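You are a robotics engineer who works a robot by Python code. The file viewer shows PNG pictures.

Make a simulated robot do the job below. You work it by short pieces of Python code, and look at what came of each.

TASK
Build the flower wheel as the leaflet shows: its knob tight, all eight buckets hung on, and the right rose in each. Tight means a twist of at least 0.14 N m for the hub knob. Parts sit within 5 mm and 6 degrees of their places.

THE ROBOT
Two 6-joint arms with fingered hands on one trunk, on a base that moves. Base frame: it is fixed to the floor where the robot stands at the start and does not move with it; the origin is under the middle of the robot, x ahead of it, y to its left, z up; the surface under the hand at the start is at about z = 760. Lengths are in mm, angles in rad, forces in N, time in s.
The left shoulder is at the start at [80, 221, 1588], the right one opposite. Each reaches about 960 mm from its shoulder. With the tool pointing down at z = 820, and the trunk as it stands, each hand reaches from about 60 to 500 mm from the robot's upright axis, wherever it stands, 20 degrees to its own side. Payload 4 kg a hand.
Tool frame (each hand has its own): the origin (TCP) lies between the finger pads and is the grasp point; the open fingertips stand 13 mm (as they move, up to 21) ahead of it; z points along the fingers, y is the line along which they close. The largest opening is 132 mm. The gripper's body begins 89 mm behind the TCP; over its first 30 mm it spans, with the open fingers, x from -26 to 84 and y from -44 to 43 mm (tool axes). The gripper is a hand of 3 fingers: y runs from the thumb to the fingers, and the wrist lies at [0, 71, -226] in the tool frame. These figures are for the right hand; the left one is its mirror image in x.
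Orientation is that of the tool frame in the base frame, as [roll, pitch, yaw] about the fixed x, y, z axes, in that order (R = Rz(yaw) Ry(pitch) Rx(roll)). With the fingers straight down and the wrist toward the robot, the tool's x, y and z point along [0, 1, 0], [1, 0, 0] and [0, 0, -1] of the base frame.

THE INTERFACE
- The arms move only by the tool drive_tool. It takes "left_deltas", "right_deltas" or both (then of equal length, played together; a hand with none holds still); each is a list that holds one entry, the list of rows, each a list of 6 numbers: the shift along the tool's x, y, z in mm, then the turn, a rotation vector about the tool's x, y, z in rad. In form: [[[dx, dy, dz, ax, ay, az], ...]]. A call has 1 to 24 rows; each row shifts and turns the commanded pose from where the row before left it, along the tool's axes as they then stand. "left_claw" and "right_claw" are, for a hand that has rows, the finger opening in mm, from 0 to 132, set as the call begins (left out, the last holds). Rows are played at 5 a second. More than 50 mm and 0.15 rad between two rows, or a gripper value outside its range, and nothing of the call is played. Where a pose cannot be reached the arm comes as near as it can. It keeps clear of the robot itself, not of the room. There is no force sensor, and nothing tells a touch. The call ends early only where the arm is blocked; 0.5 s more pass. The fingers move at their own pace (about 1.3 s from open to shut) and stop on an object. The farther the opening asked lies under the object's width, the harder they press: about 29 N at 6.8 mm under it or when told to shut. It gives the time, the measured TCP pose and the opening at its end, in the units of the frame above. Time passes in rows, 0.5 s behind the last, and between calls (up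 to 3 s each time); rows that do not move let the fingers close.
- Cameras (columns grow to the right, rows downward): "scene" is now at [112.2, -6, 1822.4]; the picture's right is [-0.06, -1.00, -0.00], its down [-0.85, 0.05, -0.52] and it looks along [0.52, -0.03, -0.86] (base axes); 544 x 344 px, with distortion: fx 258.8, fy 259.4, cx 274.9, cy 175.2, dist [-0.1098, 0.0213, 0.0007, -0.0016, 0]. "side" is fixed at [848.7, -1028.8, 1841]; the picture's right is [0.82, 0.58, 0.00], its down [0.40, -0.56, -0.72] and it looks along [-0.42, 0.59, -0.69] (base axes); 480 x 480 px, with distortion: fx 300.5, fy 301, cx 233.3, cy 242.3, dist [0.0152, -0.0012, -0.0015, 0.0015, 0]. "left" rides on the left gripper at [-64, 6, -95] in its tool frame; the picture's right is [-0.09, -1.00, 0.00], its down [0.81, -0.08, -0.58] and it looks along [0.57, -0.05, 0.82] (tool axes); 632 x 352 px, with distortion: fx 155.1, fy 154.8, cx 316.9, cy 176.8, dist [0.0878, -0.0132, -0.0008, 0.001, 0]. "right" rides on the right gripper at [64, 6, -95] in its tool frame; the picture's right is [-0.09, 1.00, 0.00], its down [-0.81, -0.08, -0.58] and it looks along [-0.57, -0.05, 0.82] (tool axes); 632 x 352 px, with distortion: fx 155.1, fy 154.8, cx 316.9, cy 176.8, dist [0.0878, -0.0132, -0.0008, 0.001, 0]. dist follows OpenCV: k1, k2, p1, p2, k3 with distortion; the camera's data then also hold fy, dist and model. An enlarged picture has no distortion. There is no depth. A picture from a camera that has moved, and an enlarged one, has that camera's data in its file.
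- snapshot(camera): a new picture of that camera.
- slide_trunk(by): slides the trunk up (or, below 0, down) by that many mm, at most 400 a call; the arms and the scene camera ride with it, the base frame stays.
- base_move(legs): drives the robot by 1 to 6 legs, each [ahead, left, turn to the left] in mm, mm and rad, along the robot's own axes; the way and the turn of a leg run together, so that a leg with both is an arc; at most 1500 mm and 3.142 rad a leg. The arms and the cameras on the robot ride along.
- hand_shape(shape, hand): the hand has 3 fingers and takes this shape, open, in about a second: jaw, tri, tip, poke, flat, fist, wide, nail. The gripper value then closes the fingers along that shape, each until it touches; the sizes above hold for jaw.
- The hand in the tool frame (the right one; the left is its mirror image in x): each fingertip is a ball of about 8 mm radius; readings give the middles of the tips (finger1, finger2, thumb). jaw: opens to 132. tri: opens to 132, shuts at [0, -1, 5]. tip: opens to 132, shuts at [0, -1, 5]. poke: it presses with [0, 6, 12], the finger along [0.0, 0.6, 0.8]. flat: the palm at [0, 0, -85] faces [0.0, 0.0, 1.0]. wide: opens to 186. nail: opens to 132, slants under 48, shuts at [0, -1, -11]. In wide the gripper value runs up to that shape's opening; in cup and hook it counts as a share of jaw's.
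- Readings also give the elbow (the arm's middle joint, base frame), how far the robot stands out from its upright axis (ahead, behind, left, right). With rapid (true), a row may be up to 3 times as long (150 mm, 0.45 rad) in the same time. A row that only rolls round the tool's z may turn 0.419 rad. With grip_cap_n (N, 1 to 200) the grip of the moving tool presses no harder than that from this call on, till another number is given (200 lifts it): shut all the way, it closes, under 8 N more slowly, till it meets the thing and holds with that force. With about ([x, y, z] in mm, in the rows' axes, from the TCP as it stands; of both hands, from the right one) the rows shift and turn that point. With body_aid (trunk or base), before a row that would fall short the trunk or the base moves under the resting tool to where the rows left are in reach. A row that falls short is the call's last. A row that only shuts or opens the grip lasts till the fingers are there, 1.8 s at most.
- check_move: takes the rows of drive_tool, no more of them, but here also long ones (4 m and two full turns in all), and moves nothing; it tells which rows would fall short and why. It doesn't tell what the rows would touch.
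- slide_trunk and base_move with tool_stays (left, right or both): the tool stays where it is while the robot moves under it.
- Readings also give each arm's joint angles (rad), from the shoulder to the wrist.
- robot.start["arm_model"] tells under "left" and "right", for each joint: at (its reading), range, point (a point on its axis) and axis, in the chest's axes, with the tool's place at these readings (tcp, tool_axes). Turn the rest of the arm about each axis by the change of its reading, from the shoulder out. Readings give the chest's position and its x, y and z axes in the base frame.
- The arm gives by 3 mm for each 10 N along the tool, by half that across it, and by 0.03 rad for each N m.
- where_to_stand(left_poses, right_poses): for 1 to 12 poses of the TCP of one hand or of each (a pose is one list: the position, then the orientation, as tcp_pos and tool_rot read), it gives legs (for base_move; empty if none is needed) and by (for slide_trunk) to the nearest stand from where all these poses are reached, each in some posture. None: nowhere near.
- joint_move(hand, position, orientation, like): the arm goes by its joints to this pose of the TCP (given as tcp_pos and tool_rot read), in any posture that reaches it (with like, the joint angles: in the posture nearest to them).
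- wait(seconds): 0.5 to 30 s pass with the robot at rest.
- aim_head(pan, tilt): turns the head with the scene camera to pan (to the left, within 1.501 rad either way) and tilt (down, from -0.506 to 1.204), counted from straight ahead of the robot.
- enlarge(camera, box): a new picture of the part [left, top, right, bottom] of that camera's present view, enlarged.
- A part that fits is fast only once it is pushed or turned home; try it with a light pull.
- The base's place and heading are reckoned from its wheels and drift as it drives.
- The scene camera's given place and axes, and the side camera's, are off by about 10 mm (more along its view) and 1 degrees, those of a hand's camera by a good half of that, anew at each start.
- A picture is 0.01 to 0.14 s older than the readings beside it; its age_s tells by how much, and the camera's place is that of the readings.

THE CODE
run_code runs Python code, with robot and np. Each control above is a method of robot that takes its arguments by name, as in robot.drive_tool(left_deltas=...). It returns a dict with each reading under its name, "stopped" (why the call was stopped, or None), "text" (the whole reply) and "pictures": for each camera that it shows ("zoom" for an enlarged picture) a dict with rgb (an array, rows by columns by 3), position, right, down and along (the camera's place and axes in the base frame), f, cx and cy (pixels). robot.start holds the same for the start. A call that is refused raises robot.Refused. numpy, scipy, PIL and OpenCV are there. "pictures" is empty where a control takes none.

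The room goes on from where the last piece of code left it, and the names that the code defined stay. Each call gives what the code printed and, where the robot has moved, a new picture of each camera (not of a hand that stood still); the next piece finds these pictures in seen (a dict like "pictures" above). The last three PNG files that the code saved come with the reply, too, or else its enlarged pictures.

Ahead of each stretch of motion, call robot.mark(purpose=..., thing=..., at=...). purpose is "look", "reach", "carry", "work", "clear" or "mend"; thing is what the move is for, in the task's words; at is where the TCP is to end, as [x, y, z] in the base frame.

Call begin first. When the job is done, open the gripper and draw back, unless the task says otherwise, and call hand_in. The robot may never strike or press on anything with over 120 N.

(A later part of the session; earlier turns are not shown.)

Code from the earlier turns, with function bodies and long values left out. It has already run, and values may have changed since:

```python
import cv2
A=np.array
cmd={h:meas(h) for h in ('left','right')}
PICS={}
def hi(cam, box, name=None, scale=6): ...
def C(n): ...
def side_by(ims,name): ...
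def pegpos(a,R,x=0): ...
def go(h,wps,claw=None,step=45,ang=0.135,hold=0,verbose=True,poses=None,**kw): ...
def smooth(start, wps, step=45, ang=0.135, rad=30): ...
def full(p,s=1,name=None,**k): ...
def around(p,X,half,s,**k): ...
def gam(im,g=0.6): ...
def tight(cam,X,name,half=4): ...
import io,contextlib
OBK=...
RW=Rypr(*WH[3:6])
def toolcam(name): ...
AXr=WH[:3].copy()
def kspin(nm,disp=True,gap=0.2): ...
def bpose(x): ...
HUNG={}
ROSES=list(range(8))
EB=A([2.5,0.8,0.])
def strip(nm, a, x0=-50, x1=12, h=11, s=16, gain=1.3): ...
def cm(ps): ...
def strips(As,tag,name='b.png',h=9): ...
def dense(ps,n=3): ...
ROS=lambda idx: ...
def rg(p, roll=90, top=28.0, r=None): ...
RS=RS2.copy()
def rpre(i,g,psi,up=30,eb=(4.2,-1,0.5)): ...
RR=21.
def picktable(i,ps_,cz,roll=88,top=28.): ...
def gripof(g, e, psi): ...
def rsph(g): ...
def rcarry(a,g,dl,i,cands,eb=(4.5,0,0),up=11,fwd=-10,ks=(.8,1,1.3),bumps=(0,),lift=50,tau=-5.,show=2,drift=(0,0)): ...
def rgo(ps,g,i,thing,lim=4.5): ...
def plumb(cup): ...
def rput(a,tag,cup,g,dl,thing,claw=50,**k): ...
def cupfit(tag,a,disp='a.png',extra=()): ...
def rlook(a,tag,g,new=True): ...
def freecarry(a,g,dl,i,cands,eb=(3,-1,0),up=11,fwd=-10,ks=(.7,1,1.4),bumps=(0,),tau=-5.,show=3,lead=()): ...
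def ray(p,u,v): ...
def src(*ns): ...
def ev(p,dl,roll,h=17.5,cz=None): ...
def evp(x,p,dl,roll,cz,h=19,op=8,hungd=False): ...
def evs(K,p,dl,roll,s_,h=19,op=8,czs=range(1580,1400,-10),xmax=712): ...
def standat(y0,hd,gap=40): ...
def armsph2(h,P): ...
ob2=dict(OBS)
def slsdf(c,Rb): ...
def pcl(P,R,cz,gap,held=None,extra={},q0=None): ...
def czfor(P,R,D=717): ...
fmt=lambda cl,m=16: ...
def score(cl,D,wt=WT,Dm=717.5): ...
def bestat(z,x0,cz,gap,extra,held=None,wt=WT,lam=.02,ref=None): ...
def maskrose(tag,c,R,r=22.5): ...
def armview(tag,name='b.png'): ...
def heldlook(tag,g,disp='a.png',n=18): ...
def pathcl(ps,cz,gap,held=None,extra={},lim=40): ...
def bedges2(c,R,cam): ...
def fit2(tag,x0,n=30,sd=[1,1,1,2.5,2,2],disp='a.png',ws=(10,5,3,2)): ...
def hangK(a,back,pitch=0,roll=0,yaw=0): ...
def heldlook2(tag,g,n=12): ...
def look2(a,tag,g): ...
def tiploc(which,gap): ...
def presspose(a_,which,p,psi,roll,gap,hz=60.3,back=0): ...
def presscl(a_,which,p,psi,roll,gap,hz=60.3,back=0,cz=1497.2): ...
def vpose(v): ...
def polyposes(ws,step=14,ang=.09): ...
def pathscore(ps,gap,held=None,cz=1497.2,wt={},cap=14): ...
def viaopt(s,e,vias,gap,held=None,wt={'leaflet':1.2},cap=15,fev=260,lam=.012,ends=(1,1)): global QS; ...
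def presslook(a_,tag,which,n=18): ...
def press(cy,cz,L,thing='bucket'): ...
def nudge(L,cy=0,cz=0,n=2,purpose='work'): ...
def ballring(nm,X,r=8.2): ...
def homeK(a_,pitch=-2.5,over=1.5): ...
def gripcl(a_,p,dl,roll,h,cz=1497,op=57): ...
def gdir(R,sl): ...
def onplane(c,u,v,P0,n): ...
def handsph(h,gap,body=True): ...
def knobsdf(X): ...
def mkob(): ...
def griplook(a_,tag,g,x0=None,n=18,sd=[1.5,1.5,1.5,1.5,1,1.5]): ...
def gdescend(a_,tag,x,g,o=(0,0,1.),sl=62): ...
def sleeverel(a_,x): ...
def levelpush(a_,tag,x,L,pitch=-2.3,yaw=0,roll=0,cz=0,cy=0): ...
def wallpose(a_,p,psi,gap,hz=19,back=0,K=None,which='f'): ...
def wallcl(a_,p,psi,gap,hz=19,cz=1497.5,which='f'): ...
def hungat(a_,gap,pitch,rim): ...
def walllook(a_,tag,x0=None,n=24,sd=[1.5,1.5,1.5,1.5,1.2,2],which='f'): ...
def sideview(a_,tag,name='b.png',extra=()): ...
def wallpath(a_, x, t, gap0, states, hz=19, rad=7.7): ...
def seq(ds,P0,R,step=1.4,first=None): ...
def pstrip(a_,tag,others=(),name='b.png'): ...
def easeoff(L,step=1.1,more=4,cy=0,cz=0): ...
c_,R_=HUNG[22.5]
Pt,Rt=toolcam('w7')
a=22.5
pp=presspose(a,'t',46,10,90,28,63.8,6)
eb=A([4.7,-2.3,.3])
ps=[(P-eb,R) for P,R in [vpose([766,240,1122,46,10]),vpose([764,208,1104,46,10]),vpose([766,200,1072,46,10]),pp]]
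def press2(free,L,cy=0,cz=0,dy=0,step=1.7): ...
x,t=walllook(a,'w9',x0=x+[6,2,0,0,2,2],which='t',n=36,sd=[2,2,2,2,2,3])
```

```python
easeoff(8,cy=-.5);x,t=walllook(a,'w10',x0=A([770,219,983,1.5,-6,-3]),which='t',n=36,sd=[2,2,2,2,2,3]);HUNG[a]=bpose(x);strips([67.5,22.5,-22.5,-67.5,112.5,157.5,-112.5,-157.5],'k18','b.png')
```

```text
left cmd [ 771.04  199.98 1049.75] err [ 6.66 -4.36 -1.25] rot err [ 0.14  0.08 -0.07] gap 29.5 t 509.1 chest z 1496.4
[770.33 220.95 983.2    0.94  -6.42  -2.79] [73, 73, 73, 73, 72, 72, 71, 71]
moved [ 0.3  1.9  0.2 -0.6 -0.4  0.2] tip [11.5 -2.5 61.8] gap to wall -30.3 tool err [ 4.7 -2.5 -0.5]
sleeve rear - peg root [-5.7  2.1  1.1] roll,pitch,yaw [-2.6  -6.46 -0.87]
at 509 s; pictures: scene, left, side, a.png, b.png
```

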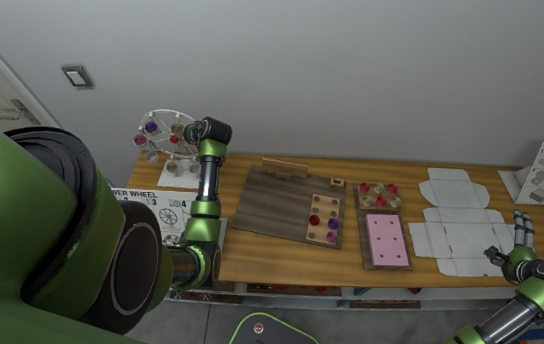

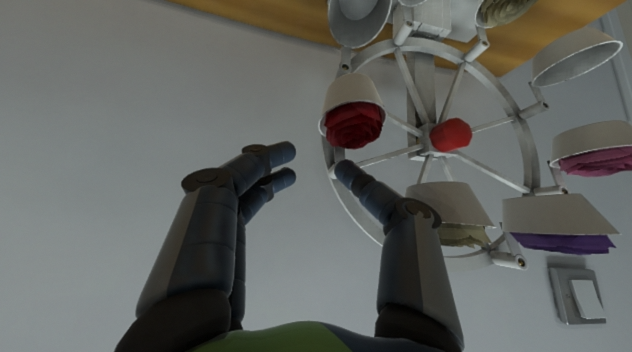

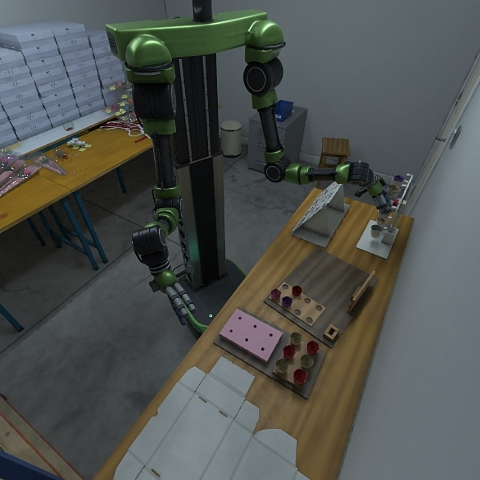

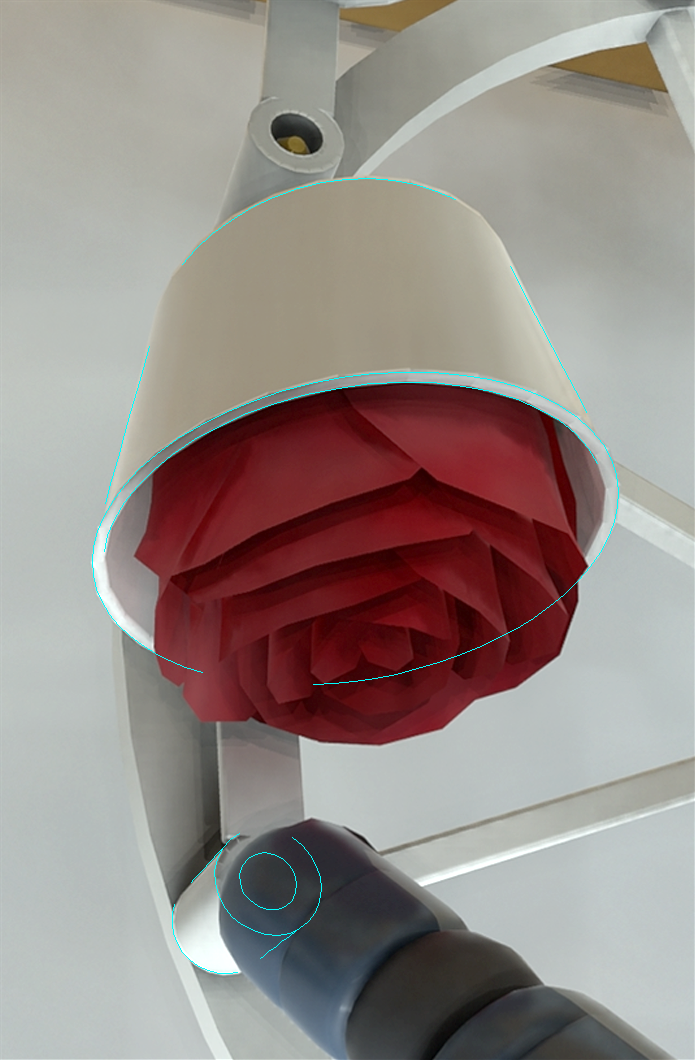

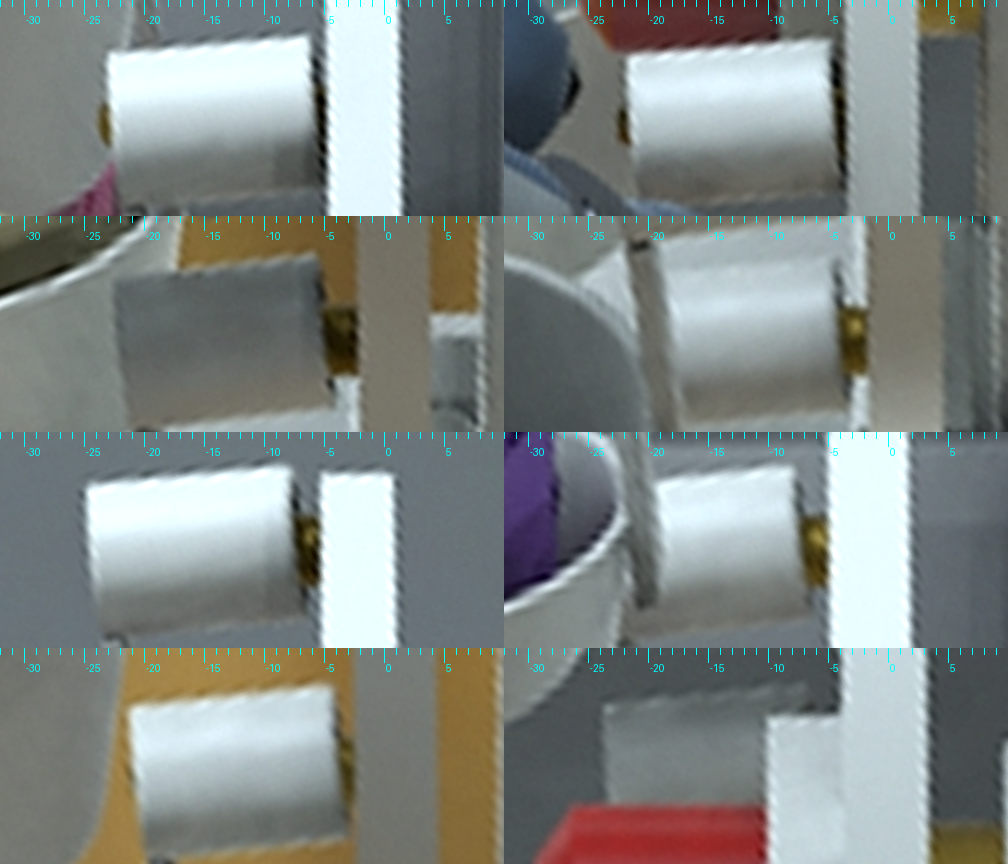

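```python
a=-22.5;HUNG[a]=hungat(a,2.7,-6.8,-2.4);c_,R_=HUNG[a];HUNG[a]=(c_+[-.8,1,.8],R_);mkob();Pt,Rt=toolcam('w10')
for p,psi,hz in((38,18,45),(38,18,43),(40,22,45),(36,22,45)): print(p,psi,hz,fmt(presscl(a,'t',p,psi,90,28,hz)[0],25),fmt(presscl(a,'t',p,psi,90,28,hz,back=-7)[0],25),fmt(presscl(a,'t',p,psi,90,28,hz,back=7)[0],25))
pp=presspose(a,'t',37,21,90,28,44.5,6);print(Pt,pp[0]);ws=viaopt((Pt,Rt),pp,[[725,190,1050,46,14],[712,185,975,44,20],[735,190,935,40,22]],28,fev=500,cap=13)
```

```text
38 18 45 {'wheel': 11, 'h22.5': 12, 'own': 9} {'wheel': 5, 'h22.5': 7, 'own': 2} {'wheel': 18, 'h22.5': 17, 'own': 14}
38 18 43 {'wheel': 11, 'h22.5': 13, 'own': 9} {'wheel': 5, 'h22.5': 8, 'own': 2} {'wheel': 18, 'h22.5': 18, 'own': 13}
40 22 45 {'wheel': 11, 'h22.5': 10, 'own': 9} {'wheel': 4, 'h22.5': 5, 'own': 2} {'wheel': 18, 'h22.5': 15, 'own': 14}
36 22 45 {'wheel': 12, 'h22.5': 13, 'own': 10} {'wheel': 5, 'h22.5': 9, 'own': 3} {'wheel': 18, 'h22.5': 19, 'own': 14}
[ 775.79  197.47 1049.26] [780.94 199.73 931.09]
[[731.0, 191.0, 1045.0, 40.0, 14.0], [721.0, 185.0, 991.0, 37.0, 19.0], [746.0, 193.0, 953.0, 37.0, 20.0]] ({'wheel': (13.1, 23), 'h-22.5': (10.8, 23), 'h22.5': (12.1, 9)}, 612, np.float64(0.0), array([-1.31, -1.18]))
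at 509 s; pictures: none, as the robot has not moved
```

```python
eb=A([4.7,-2.5,-.3]);pw=smooth(ws[0],ws[1:],34,.135,14);print(pathcl(dense([(Pt,Rt)]+pw,3),1496.4,28,lim=22));ps=[(P-eb,R) for P,R in pw]
robot.mark(purpose='reach',thing='bucket',at=[float(v) for v in ps[-1][0]]);go('left',None,poses=ps)
x,t=walllook(a,'w11',which='t');tight('side',AXr+RW@pegpos(a,130,-22),'w11d');strip('w11d',a,x0=-45,x1=12,h=26,s=11).save('b.png')
```

```text
({'wheel': (9.8, 17), 'h-22.5': (5.6, 17), 'h22.5': (9.5, 4)}, 618, np.float64(0.0), array([-1.31, -1.18]))
left cmd [776.24 202.23 931.39] err [ 7.07 -3.94  0.71] rot err [ 0.05 -0.29 -0.05] gap 29.7 t 510.9 chest z 1497.0
[769.81 225.72 883.43   3.16  -7.19   3.5 ] [114, 100, 99, 99, 98, 97, 91, 90]
moved [-0.7  3.7  0.9  1.5 -0.4  3.5] tip [12.5 -0.9 45. ] gap to wall -25.7 tool err [ 5.6 -3.4  0.9]
sleeve rear - peg root [-6.8  2.4  1.2] roll,pitch,yaw [ 3.84 -7.02  1.72]
at 511 s; pictures: scene, left, side, a.png, b.png
```

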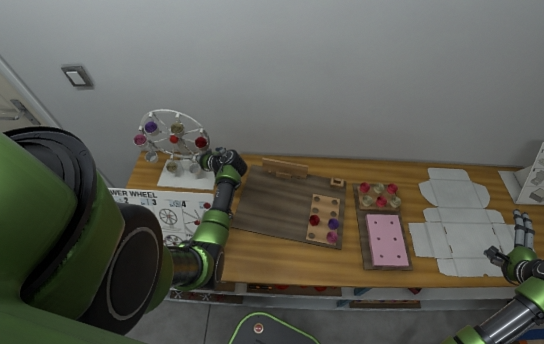

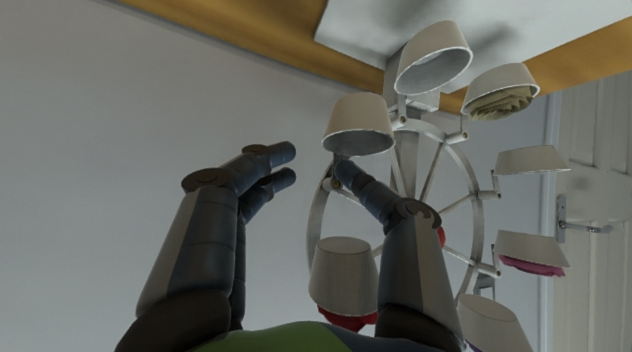

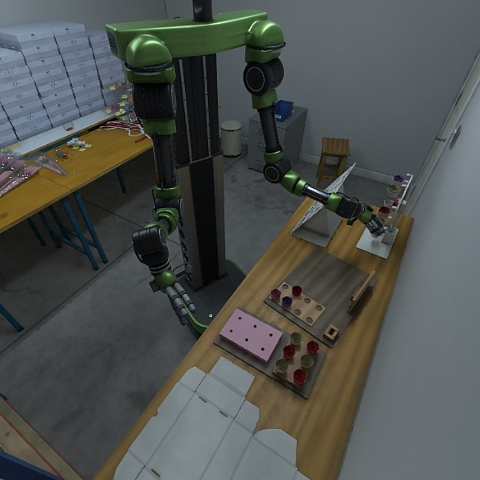

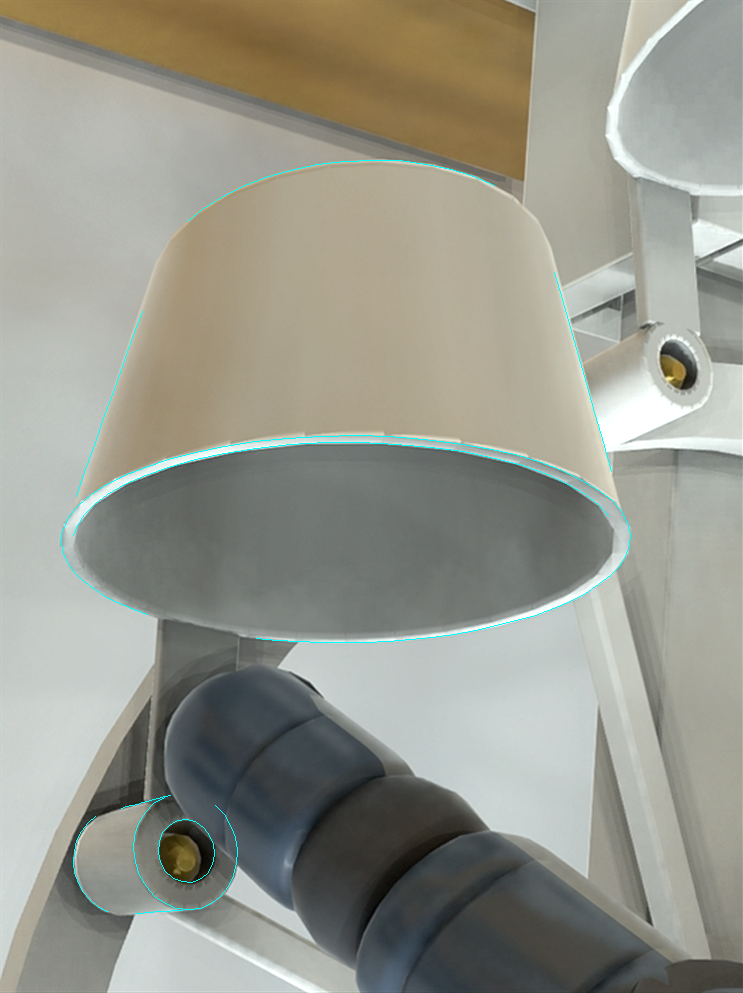

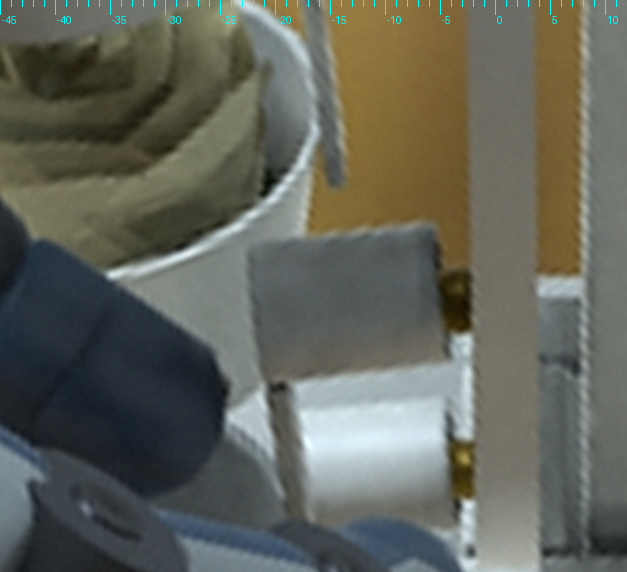

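```python
press2(3.6,11,cy=.6,cz=0,dy=-1.6);pstrip(a,'w12',(22.5,-67.5));x,t=walllook(a,'w12',x0=x+[5,-3,0,0,1,-2],which='t',n=36,sd=[2,2,2,2,2,3])
```

```text
left cmd [787.27 201.55 931.39] err [ 4.15 -3.2  -0.89] rot err [ 0.01 -0.18 -0.05] gap 29.9 t 512.7 chest z 1497.3
[773.16 224.98 884.38   4.26  -6.85   4.47] [117, 114, 114, 114, 113, 113, 113, 113]
moved [-1.7  2.3  0.9  1.1 -0.7  3. ] tip [17.7  0.3 42.3] gap to wall -19.8 tool err [ 3.8 -2.3 -0.3]
sleeve rear - peg root [-3.   1.3  1.9] roll,pitch,yaw [ 4.85 -6.59  2.86]
at 513 s; pictures: scene, left, side, b.png, a.png
```

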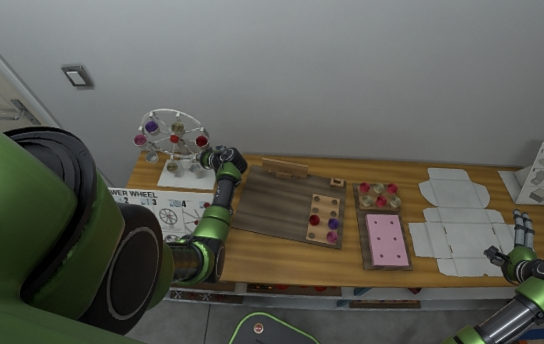

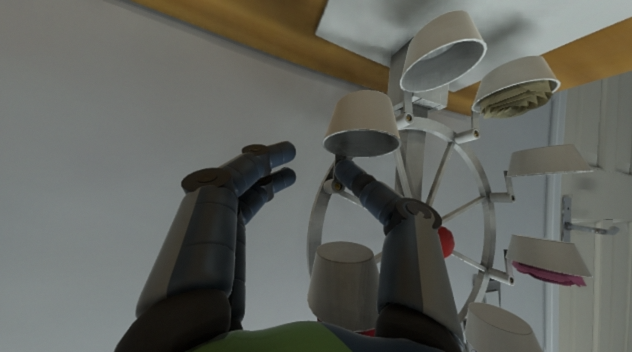

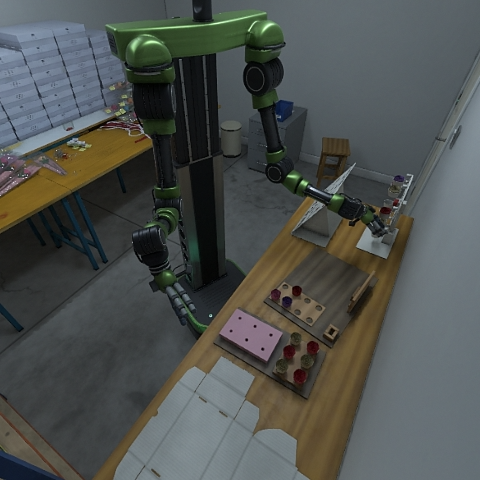

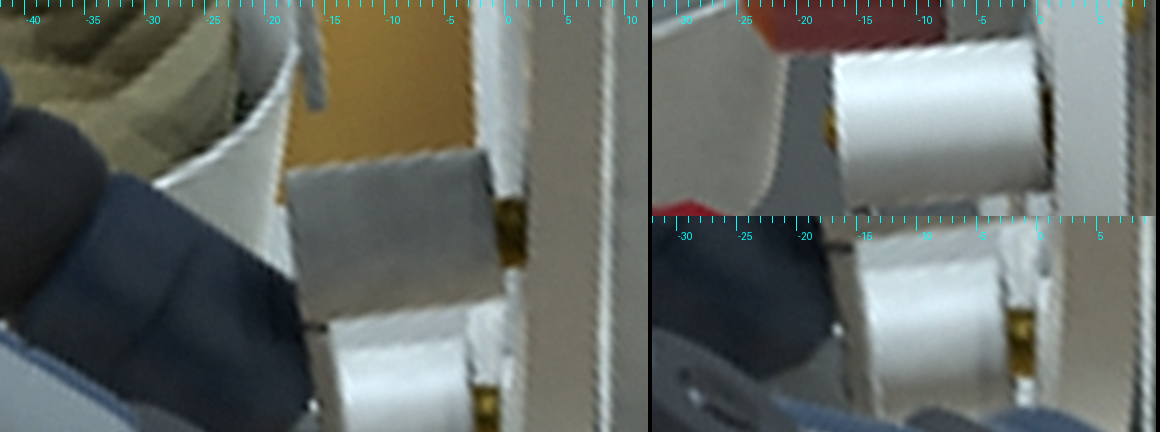

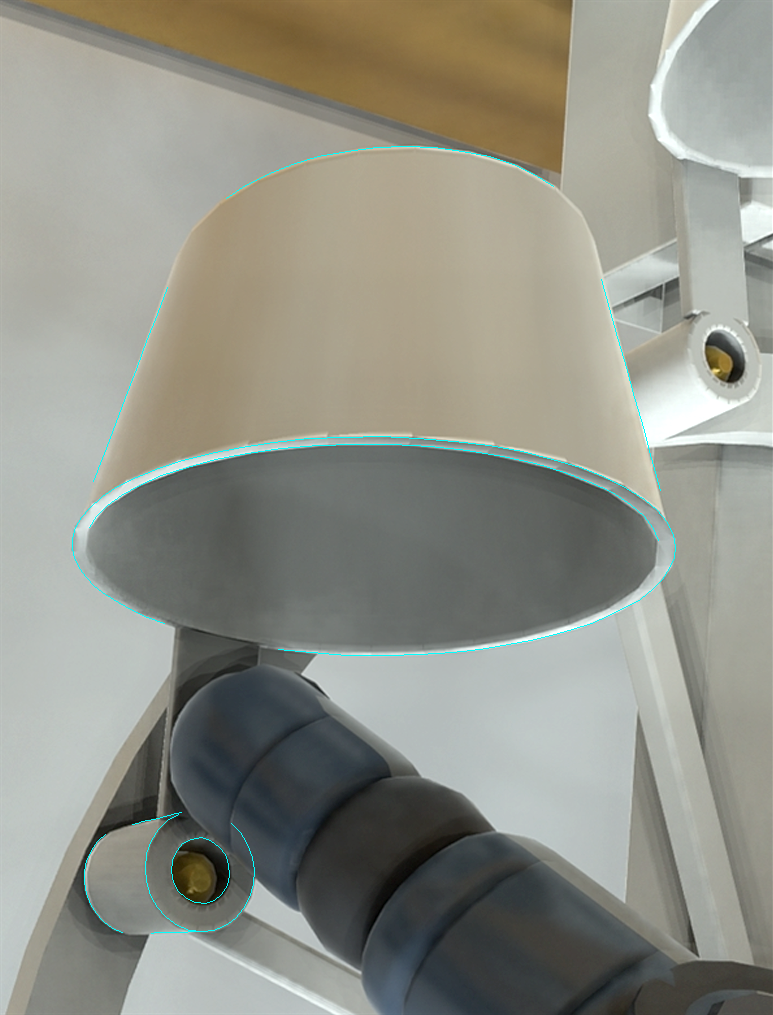

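```python
nudge(2.5,-.8,1.2,n=3);pstrip(a,'w13',(22.5,-67.5));x,t=walllook(a,'w13',x0=x+[1,-1,0,0,1,-1],which='t',n=24,sd=[1.5,1.5,1.5,2,2,3])
```

```text
left cmd [789.79 200.82 932.59] err [ 4.61 -5.59 -0.29] rot err [ 0.19 -0.05  0.17] gap 27.9 t 513.8 chest z 1497.3
[775.   223.45 885.18   4.79  -6.67   4.  ] [117, 116, 115, 115, 114, 113, 112, 90]
moved [ 0.8 -0.5  0.8  0.5 -0.8  0.5] tip [18.   1.1 42.9] gap to wall -19.6 tool err [ 3.6 -3.6  0. ]
sleeve rear - peg root [-1.1  0.5  2.6] roll,pitch,yaw [ 4.41 -6.42  3.36]
at 514 s; pictures: scene, side, b.png, a.png
```

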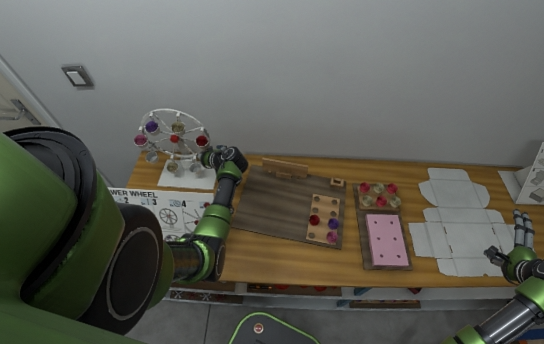

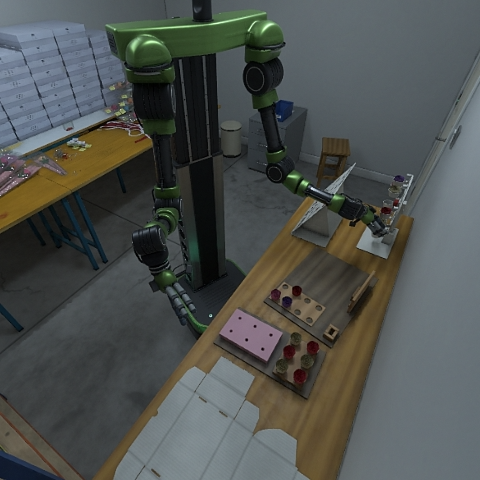

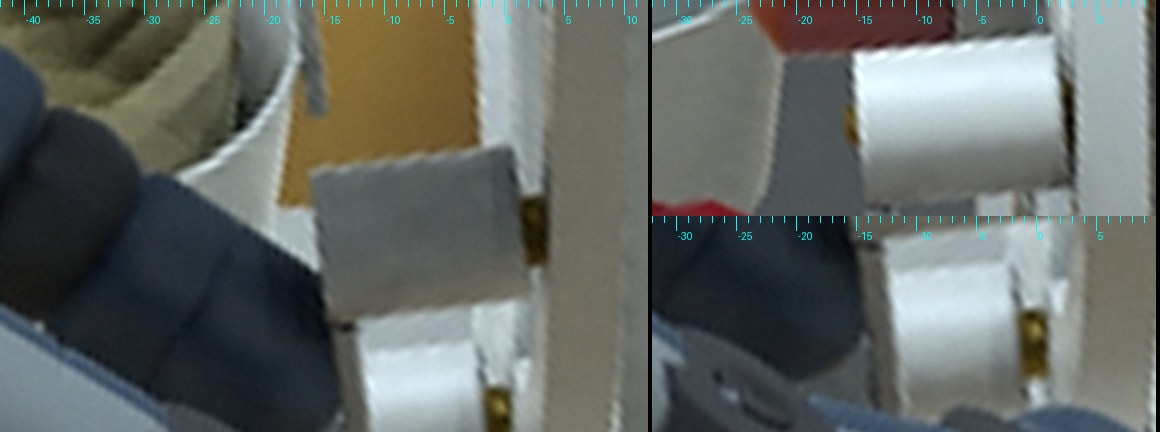

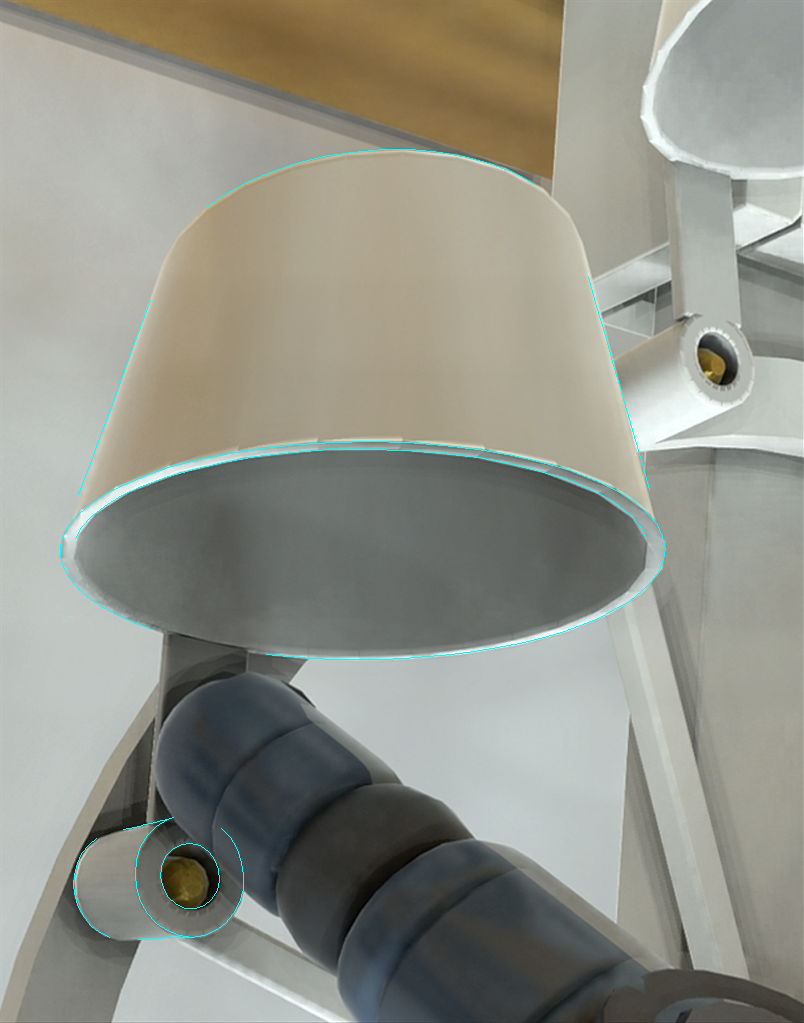

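```python
nudge(1.6,-.3,2.0,n=3);pstrip(a,'w14',(22.5,-67.5));x,t=walllook(a,'w14',x0=x+[1,-1,0,0,1,-1],which='t',n=24,sd=[1.5,1.5,1.5,2,2,3])
```

```text
left cmd [791.4  200.57 934.59] err [ 5.61 -4.65 -2.29] rot err [ 0.02 -0.11  0.11] gap 30.2 t 515.1 chest z 1497.3
[776.31 218.04 886.91   5.25  -5.45  -1.71] [120, 120, 118, 118, 118, 117, 117, 112]
moved [ 0.3 -4.4  1.7  0.5  0.2 -4.7] tip [18.   1.  42.8] gap to wall -19.7 tool err [ 4.3 -3.  -0.9]
sleeve rear - peg root [1.  0.8 3.7] roll,pitch,yaw [-1.33 -5.53  3.5 ]
at 515 s; pictures: scene, side, b.png, a.png
```

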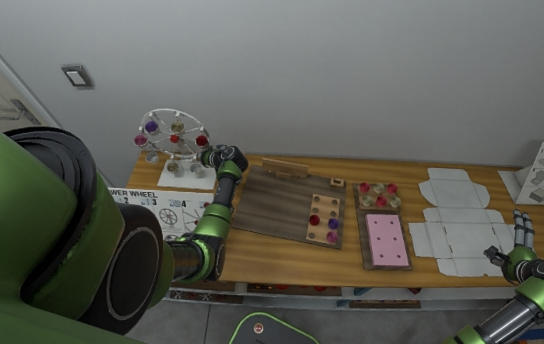

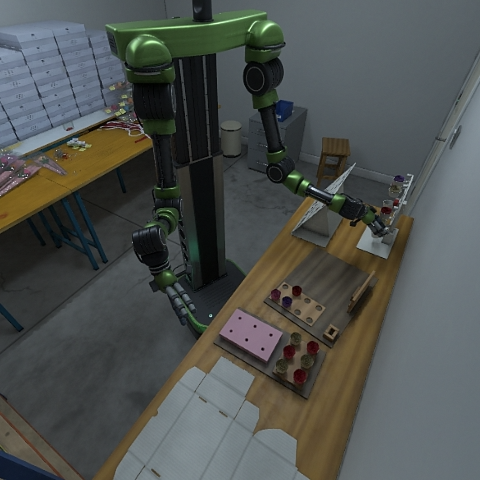

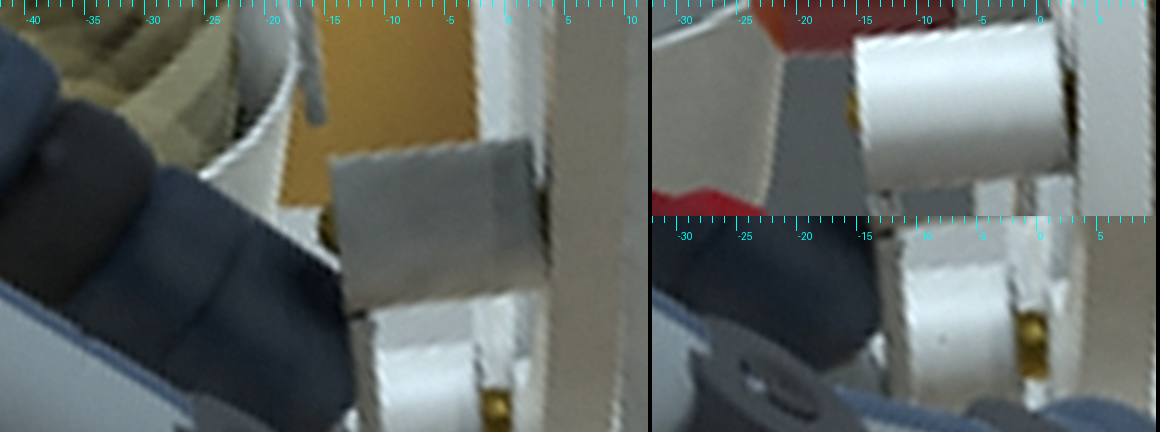

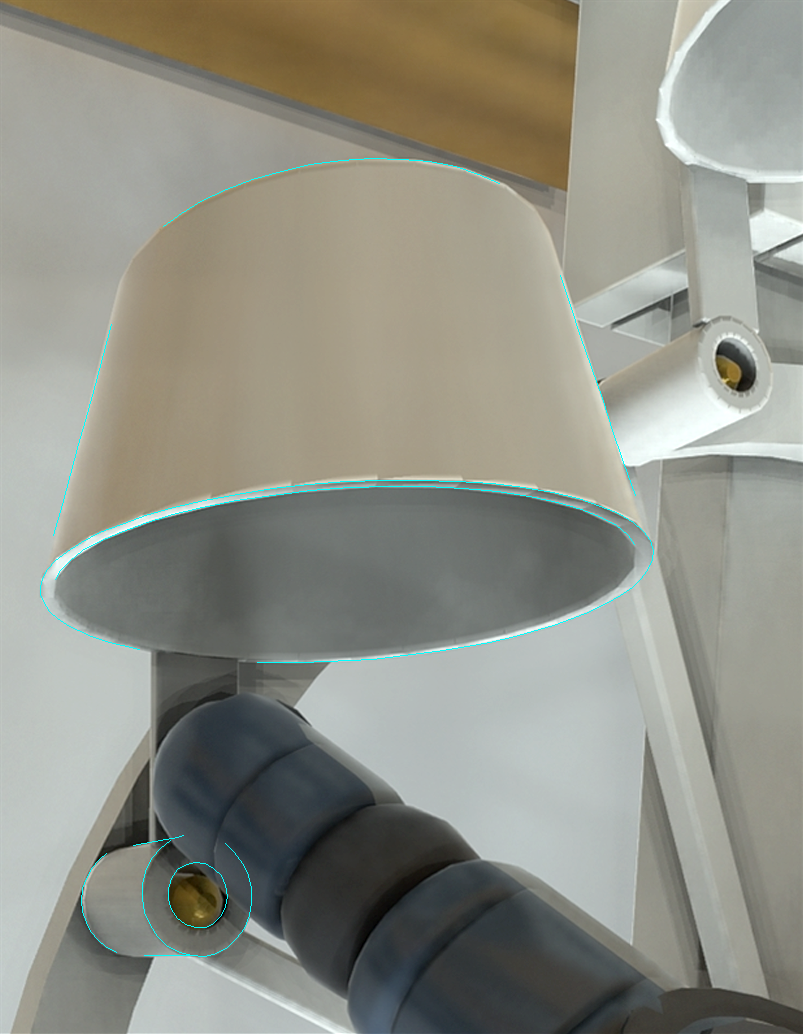

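```python
easeoff(9,cy=1.2,cz=-3,more=3.5);x,t=walllook(a,'w15',x0=A([770.5,222,884,3,-5.5,0]),which='t',n=30,sd=[2,2,2,2,2,3]);HUNG[a]=bpose(x);mkob();ALL=[67.5,22.5,-22.5,-67.5,112.5,157.5,-112.5,-157.5];strips(ALL,'k19','b.png')
```

```text
left cmd [778.87 201.41 931.59] err [ 7.04 -3.63 -0.99] rot err [-0.03 -0.07  0.  ] gap 27.5 t 517.6 chest z 1497.3
[772.18 221.74 884.72   3.32  -6.08   0.46] [122, 121, 120, 119, 119, 119, 99, 95]
moved [ 1.7 -0.3  0.7  0.3 -0.6  0.5] tip [12.   0.8 42.4] gap to wall -25.5 tool err [ 5.3 -2.6 -0.4]
sleeve rear - peg root [-3.5  1.3  1.9] roll,pitch,yaw [ 0.77 -6.03  1.68]
at 518 s; pictures: scene, left, side, a.png, b.png
```

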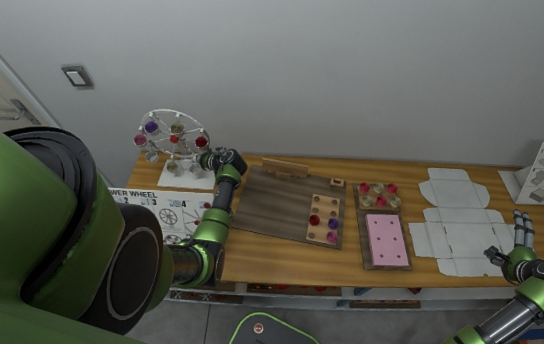

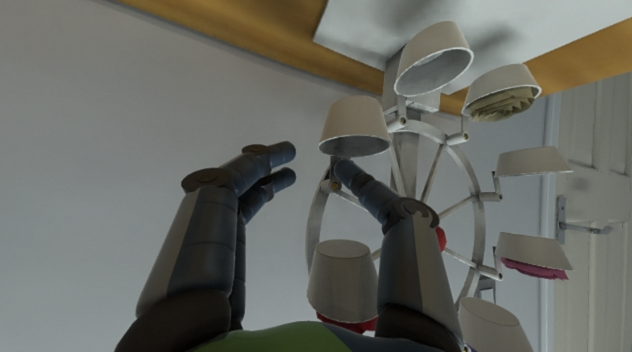

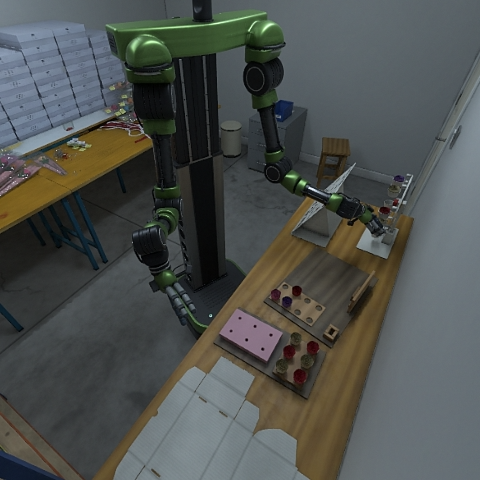

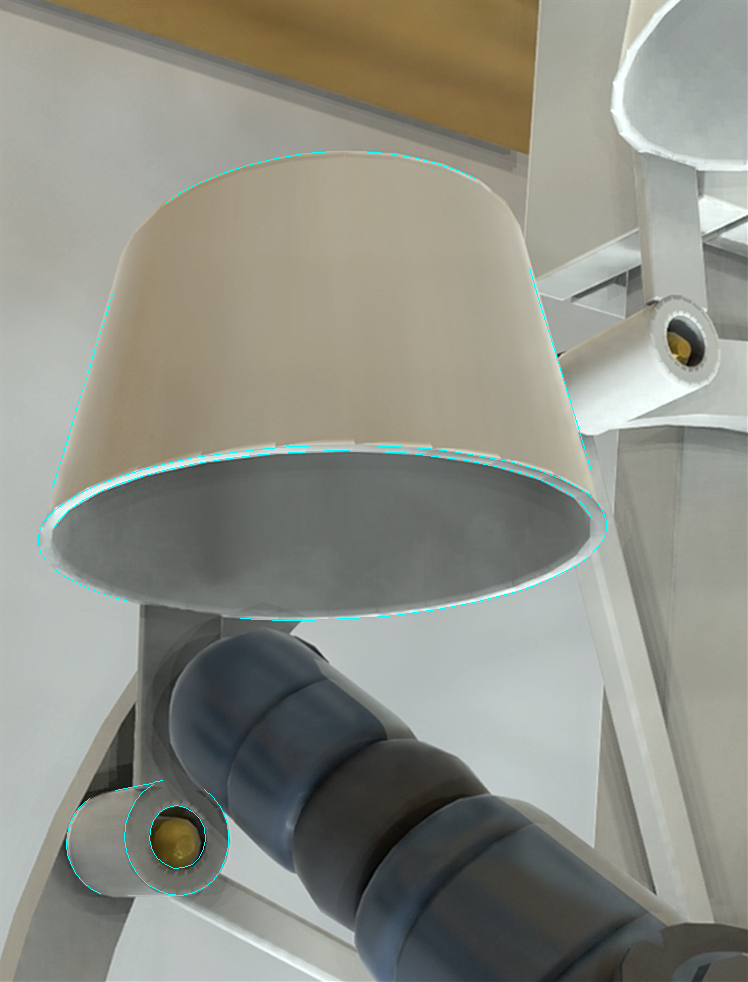

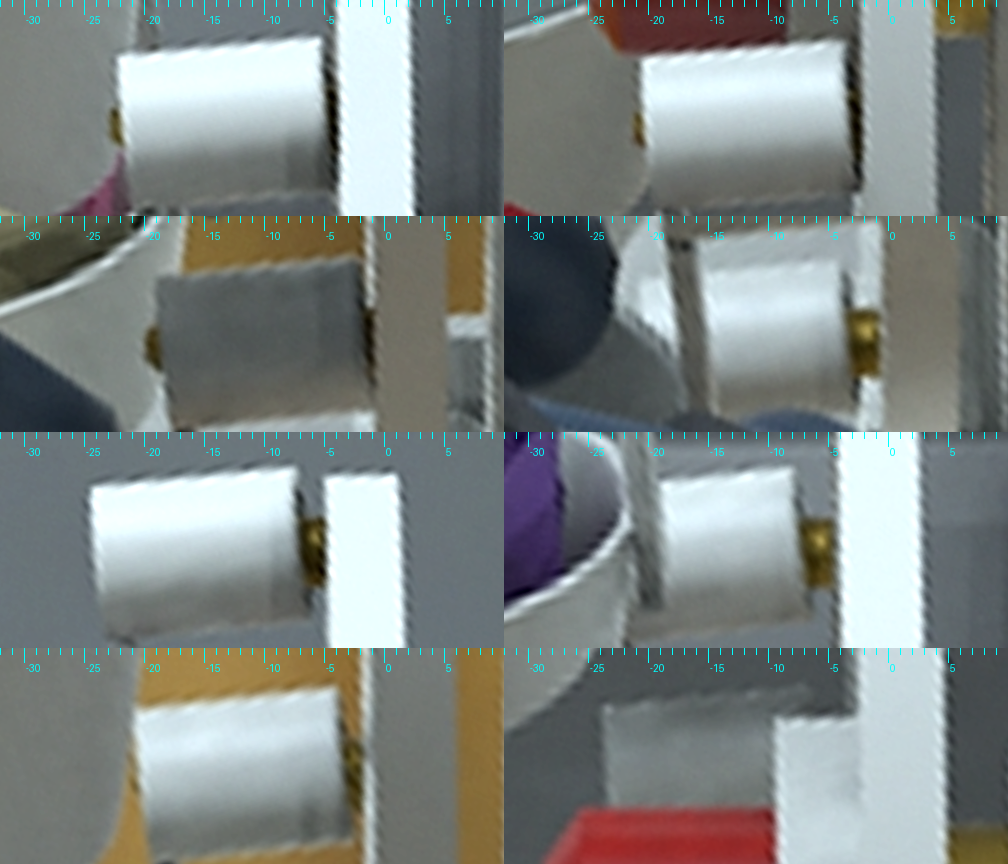

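```python
p=hi('side',[345,172,405,240],'p7w2',scale=6);A0=A(PICS['p7w']['rgb'],np.float32);A1=A(p['rgb'],np.float32);print(A0.shape,A1.shape)
def shiftof(box):
    l,t,r_,b=[int(v/2.6) for v in box];a0=cv2.cvtColor(A0[t:b,l:r_],cv2.COLOR_RGB2GRAY);a1=cv2.cvtColor(A1[t:b,l:r_],cv2.COLOR_RGB2GRAY)
    w=np.eye(2,3,dtype=np.float32);cc,w=cv2.findTransformECC(a0,a1,w,cv2.MOTION_TRANSLATION,(3,200,1e-6),None,1);return round(cc,3),w[:,2].round(2)
print('px per mm',p['f']/np.linalg.norm(C('p7w2')['position']-AXr))
print('plate corner',shiftof((760,860,870,1000)),'leaflet stand',shiftof((5,480,120,600)),'knob',shiftof((735,410,850,520)),'post top',shiftof((860,430,912,520)))
side_by([gam(full(PICS['p7w'],2,gain=1.6),.8),gam(full(p,2,gain=1.6),.8)],'a.png')
```

```text
(403, 353, 3) (403, 353, 3)
px per mm 1.1183425921242958
Traceback (most recent call last):
  File "code388", line 6, in <module>
    print('plate corner',shiftof((760,860,870,1000)),'leaflet stand',shiftof((5,480,120,600)),'knob',shiftof((735,410,850,520)),'post top',shiftof((860,430,912,520)))
                                                                     ~~~~~~~^^^^^^^^^^^^^^^^^
  File "code388", line 4, in shiftof
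    w=np.eye(2,3,dtype=np.float32);cc,w=cv2.findTransformECC(a0,a1,w,cv2.MOTION_TRANSLATION,(3,200,1e-6),None,1);return round(cc,3),w[:,2].round(2)
                                        ~~~~~~~~~~~~~~~~~~~~^^^^^^^^^^^^^^^^^^^^^^^^^^^^^^^^^^^^^^^^^^^^^^^^^^^^
cv2.error: OpenCV(4.12.0) /io/opencv/modules/video/src/ecc.cpp:589: error: (-7:Iterations do not converge) The algorithm stopped before its convergence. The correlation is going to be minimized. Images may be uncorrelated or non-overlapped in function 'findTransformECC'
at 518 s; pictures: 3191_zoom.png
```

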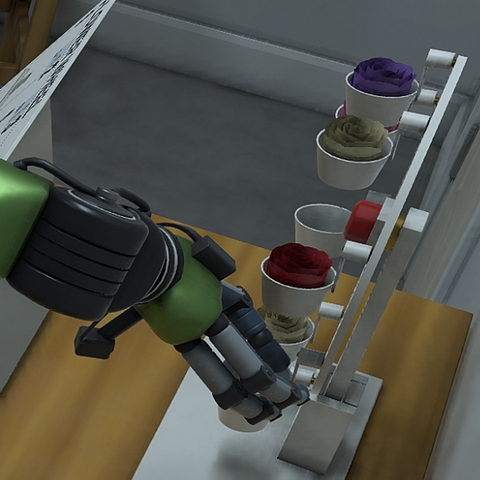

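```python
for nm,b in(('plate corner',(770,850,870,1000)),('socket',(620,930,760,1040)),('knob',(735,410,850,520)),('post top',(860,430,912,520))):
    try: print(nm,shiftof(b))
    except Exception as e: print(nm,'failed')
print([k for k in PICS if PICS[k]['cam']=='side' and 440<=PICS[k]['t']<470])
tight('side',AXr+[0,0,0],'hub1');tight('scene',AXr+[-18,0,0],'kn1');kspin('kn1')
with contextlib.redirect_stdout(io.StringIO()): gam(around('hub1',AXr,150,2.6,gain=1.4),.85).save('b.png')
```

```text
plate corner (0.983, array([0.27, 0.13], dtype=float32))
socket (0.781, array([0.4 , 0.05], dtype=float32))
knob (0.954, array([-1.02, -0.34], dtype=float32))
post top (0.766, array([-1.99,  0.08], dtype=float32))
['fa2', 'fa3', 'f7d', 'h1d', 'k1112.5', 'k167.5', 'k122.5', 'k1-22.5', 'k1-67.5', 'k1157.5', 'k1t112.5', 'k1t67.5', 'k1t22.5', 'h2d', 'k2-112.5', 'k267.5', 'k222.5', 'k2-67.5', 'k3-112.5', 'k367.5', 'k322.5', 'k3112.5', 'k4-112.5', 'k467.5', 'k422.5', 'k4112.5', 'k4-22.5', 'k4-67.5', 'h3d', 'p1d']
kn1 spin 5.2 centre [-0.7 -0.5] [(-0.33, 5), (-0.32, 5), (-0.31, 5), (-0.3, 5), (-0.29, 5)]
at 518 s; pictures: b.png
```

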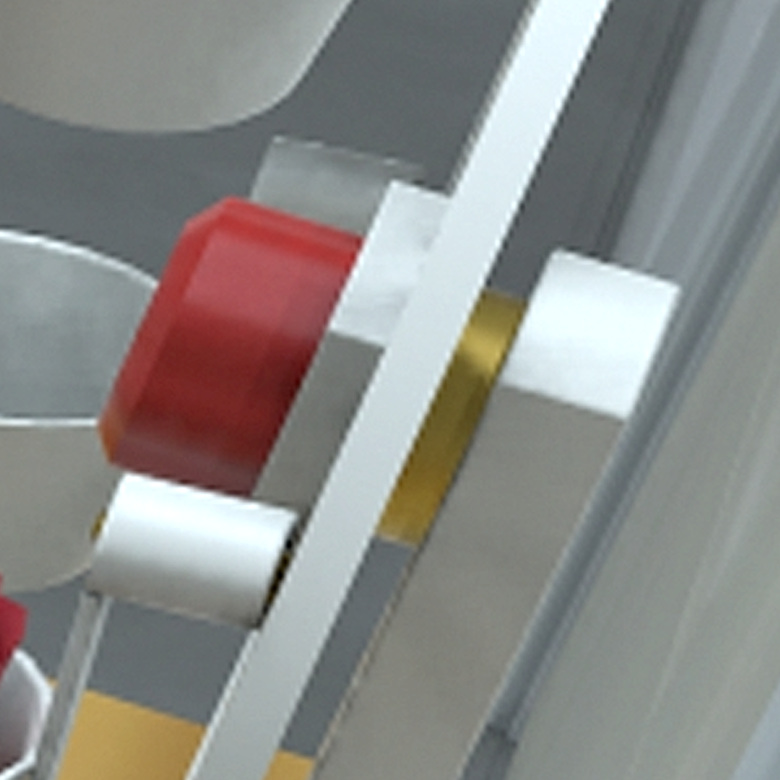

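```python
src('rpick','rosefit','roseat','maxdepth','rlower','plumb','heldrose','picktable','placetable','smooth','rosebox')
print(RS,ROSES,RR,EB)
picktable(1,(62,),1497,top=28.)
```

```text
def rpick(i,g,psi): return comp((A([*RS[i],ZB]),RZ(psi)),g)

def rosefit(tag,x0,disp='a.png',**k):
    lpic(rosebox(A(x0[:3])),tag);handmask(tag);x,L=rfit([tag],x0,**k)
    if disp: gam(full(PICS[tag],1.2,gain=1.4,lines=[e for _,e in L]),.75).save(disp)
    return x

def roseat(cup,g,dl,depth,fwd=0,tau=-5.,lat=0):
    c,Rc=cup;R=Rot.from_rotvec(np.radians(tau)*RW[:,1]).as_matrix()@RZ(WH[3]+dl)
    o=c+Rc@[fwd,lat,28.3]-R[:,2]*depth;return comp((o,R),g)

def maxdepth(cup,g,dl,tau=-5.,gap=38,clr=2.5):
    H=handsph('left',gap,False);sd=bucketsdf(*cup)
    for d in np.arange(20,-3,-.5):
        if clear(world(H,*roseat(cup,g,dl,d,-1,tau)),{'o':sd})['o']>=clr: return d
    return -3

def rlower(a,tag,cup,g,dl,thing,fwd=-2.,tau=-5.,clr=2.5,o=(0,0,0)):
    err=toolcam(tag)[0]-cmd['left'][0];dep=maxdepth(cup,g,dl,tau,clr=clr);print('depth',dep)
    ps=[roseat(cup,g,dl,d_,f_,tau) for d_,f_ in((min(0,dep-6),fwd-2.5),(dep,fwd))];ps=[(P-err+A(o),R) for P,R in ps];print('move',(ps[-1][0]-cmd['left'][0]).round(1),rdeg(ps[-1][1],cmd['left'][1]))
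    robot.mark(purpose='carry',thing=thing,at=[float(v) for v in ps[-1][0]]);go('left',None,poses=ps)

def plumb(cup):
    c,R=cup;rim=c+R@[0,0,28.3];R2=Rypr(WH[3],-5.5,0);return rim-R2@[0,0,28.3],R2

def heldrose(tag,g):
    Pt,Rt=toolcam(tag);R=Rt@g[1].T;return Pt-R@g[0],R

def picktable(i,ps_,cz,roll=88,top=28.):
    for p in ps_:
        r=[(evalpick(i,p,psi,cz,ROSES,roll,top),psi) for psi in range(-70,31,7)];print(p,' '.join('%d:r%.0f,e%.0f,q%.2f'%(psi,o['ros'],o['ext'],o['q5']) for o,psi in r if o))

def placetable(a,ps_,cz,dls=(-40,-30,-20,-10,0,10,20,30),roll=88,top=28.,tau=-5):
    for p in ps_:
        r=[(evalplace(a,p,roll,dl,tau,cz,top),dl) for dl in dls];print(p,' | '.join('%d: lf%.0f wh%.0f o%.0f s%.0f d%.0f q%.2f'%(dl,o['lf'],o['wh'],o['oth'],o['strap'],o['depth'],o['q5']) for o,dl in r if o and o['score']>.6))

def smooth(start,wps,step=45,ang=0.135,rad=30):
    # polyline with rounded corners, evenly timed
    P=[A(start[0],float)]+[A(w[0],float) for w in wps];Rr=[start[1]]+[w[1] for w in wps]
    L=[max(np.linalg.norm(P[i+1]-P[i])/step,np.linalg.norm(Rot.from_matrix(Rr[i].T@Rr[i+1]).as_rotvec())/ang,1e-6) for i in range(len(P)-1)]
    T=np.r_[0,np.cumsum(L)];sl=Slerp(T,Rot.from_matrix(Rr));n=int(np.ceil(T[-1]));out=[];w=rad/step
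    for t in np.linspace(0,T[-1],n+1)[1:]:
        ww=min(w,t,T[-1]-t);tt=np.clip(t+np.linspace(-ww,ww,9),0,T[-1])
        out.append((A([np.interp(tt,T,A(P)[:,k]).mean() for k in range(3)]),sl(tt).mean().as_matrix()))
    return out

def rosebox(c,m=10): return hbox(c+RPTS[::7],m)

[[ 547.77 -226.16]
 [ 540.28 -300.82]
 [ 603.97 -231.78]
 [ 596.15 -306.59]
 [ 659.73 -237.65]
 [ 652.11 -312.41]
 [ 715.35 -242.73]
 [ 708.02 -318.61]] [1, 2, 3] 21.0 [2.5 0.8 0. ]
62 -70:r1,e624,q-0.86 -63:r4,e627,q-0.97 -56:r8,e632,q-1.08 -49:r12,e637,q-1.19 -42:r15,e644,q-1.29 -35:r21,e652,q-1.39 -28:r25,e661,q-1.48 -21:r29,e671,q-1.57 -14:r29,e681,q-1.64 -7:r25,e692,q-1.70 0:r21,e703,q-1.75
at 518 s; pictures: none, as the robot has not moved
```

```python
def mkob2():
    mkob();ob2['rack']=OBK['rack'];ob2['board']=lambda X:X[:,2]-767.4+1000*(X[:,1]>90)
    if ROSES: ob2['roses']=ROS(list(ROSES))
mkob2();gR,gapR,TR=rg(62,88,28.5);print(gapR,TR);psi=-25;Pt,Rt=toolcam('w15')
PRE=rpre(1,gR,psi,30,eb=(0,0,0));print(PRE[0]);res=[]
for v1 in([748,188,945,39,21],[752,185,942,39,21]):
  for v2 in([700,110,955,48,14],[705,90,940,48,14],[690,130,975,48,14]):
    for v3 in([600,-140,900,58,-10],[620,-120,900,56,-8]):
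        w=[vpose(v1),vpose(v2),vpose(v3),(PRE[0]+[0,6,12],PRE[1]),PRE];ps=smooth((Pt,Rt),w,44,.14,14);m,D,e,q5=pathcl(dense(ps[:-2],2),1497.3,48)
        res.append((min(v[0]/(1.4 if k=='leaflet' else 1) for k,v in m.items())-.2*len(ps),v1,v2,v3,m,D,e,q5,ps))
res.sort(key=lambda t:-t[0])
for r in res[:3]: print(*r[:-1],len(r[-1]))
print(pathcl(dense([(Pt,Rt)]+res[0][-1][:2],6),1497.3,40,lim=25))
```

```text
38.47046774212255 [17.24 28.5  22.84]
[ 532.08 -296.16  829.34]
23.557142857142857 [748, 188, 945, 39, 21] [705, 90, 940, 48, 14] [600, -140, 900, 58, -10] {'leaflet': (36.9, 2), 'h-22.5': (27.0, 0), 'h22.5': (36.9, 0), 'roses': (37.8, 21)} 597 0.0 [-1.6  -1.29] 14
23.557142857142857 [748, 188, 945, 39, 21] [705, 90, 940, 48, 14] [620, -120, 900, 56, -8] {'leaflet': (36.9, 2), 'h-22.5': (27.0, 0), 'h22.5': (36.9, 0), 'roses': (34.6, 21)} 601 0.0 [-1.58 -1.29] 14
23.2 [752, 185, 942, 39, 21] [705, 90, 940, 48, 14] [600, -140, 900, 58, -10] {'leaflet': (38.3, 2), 'h-22.5': (26.0, 0), 'h22.5': (38.7, 0), 'roses': (37.5, 21)} 597 0.0 [-1.6 -1.3] 14
({'wheel': (13.1, 0), 'h-22.5': (9.0, 0), 'h22.5': (17.8, 0)}, 615, np.float64(0.0), array([-1.33, -1.19]))
at 518 s; pictures: none, as the robot has not moved
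```

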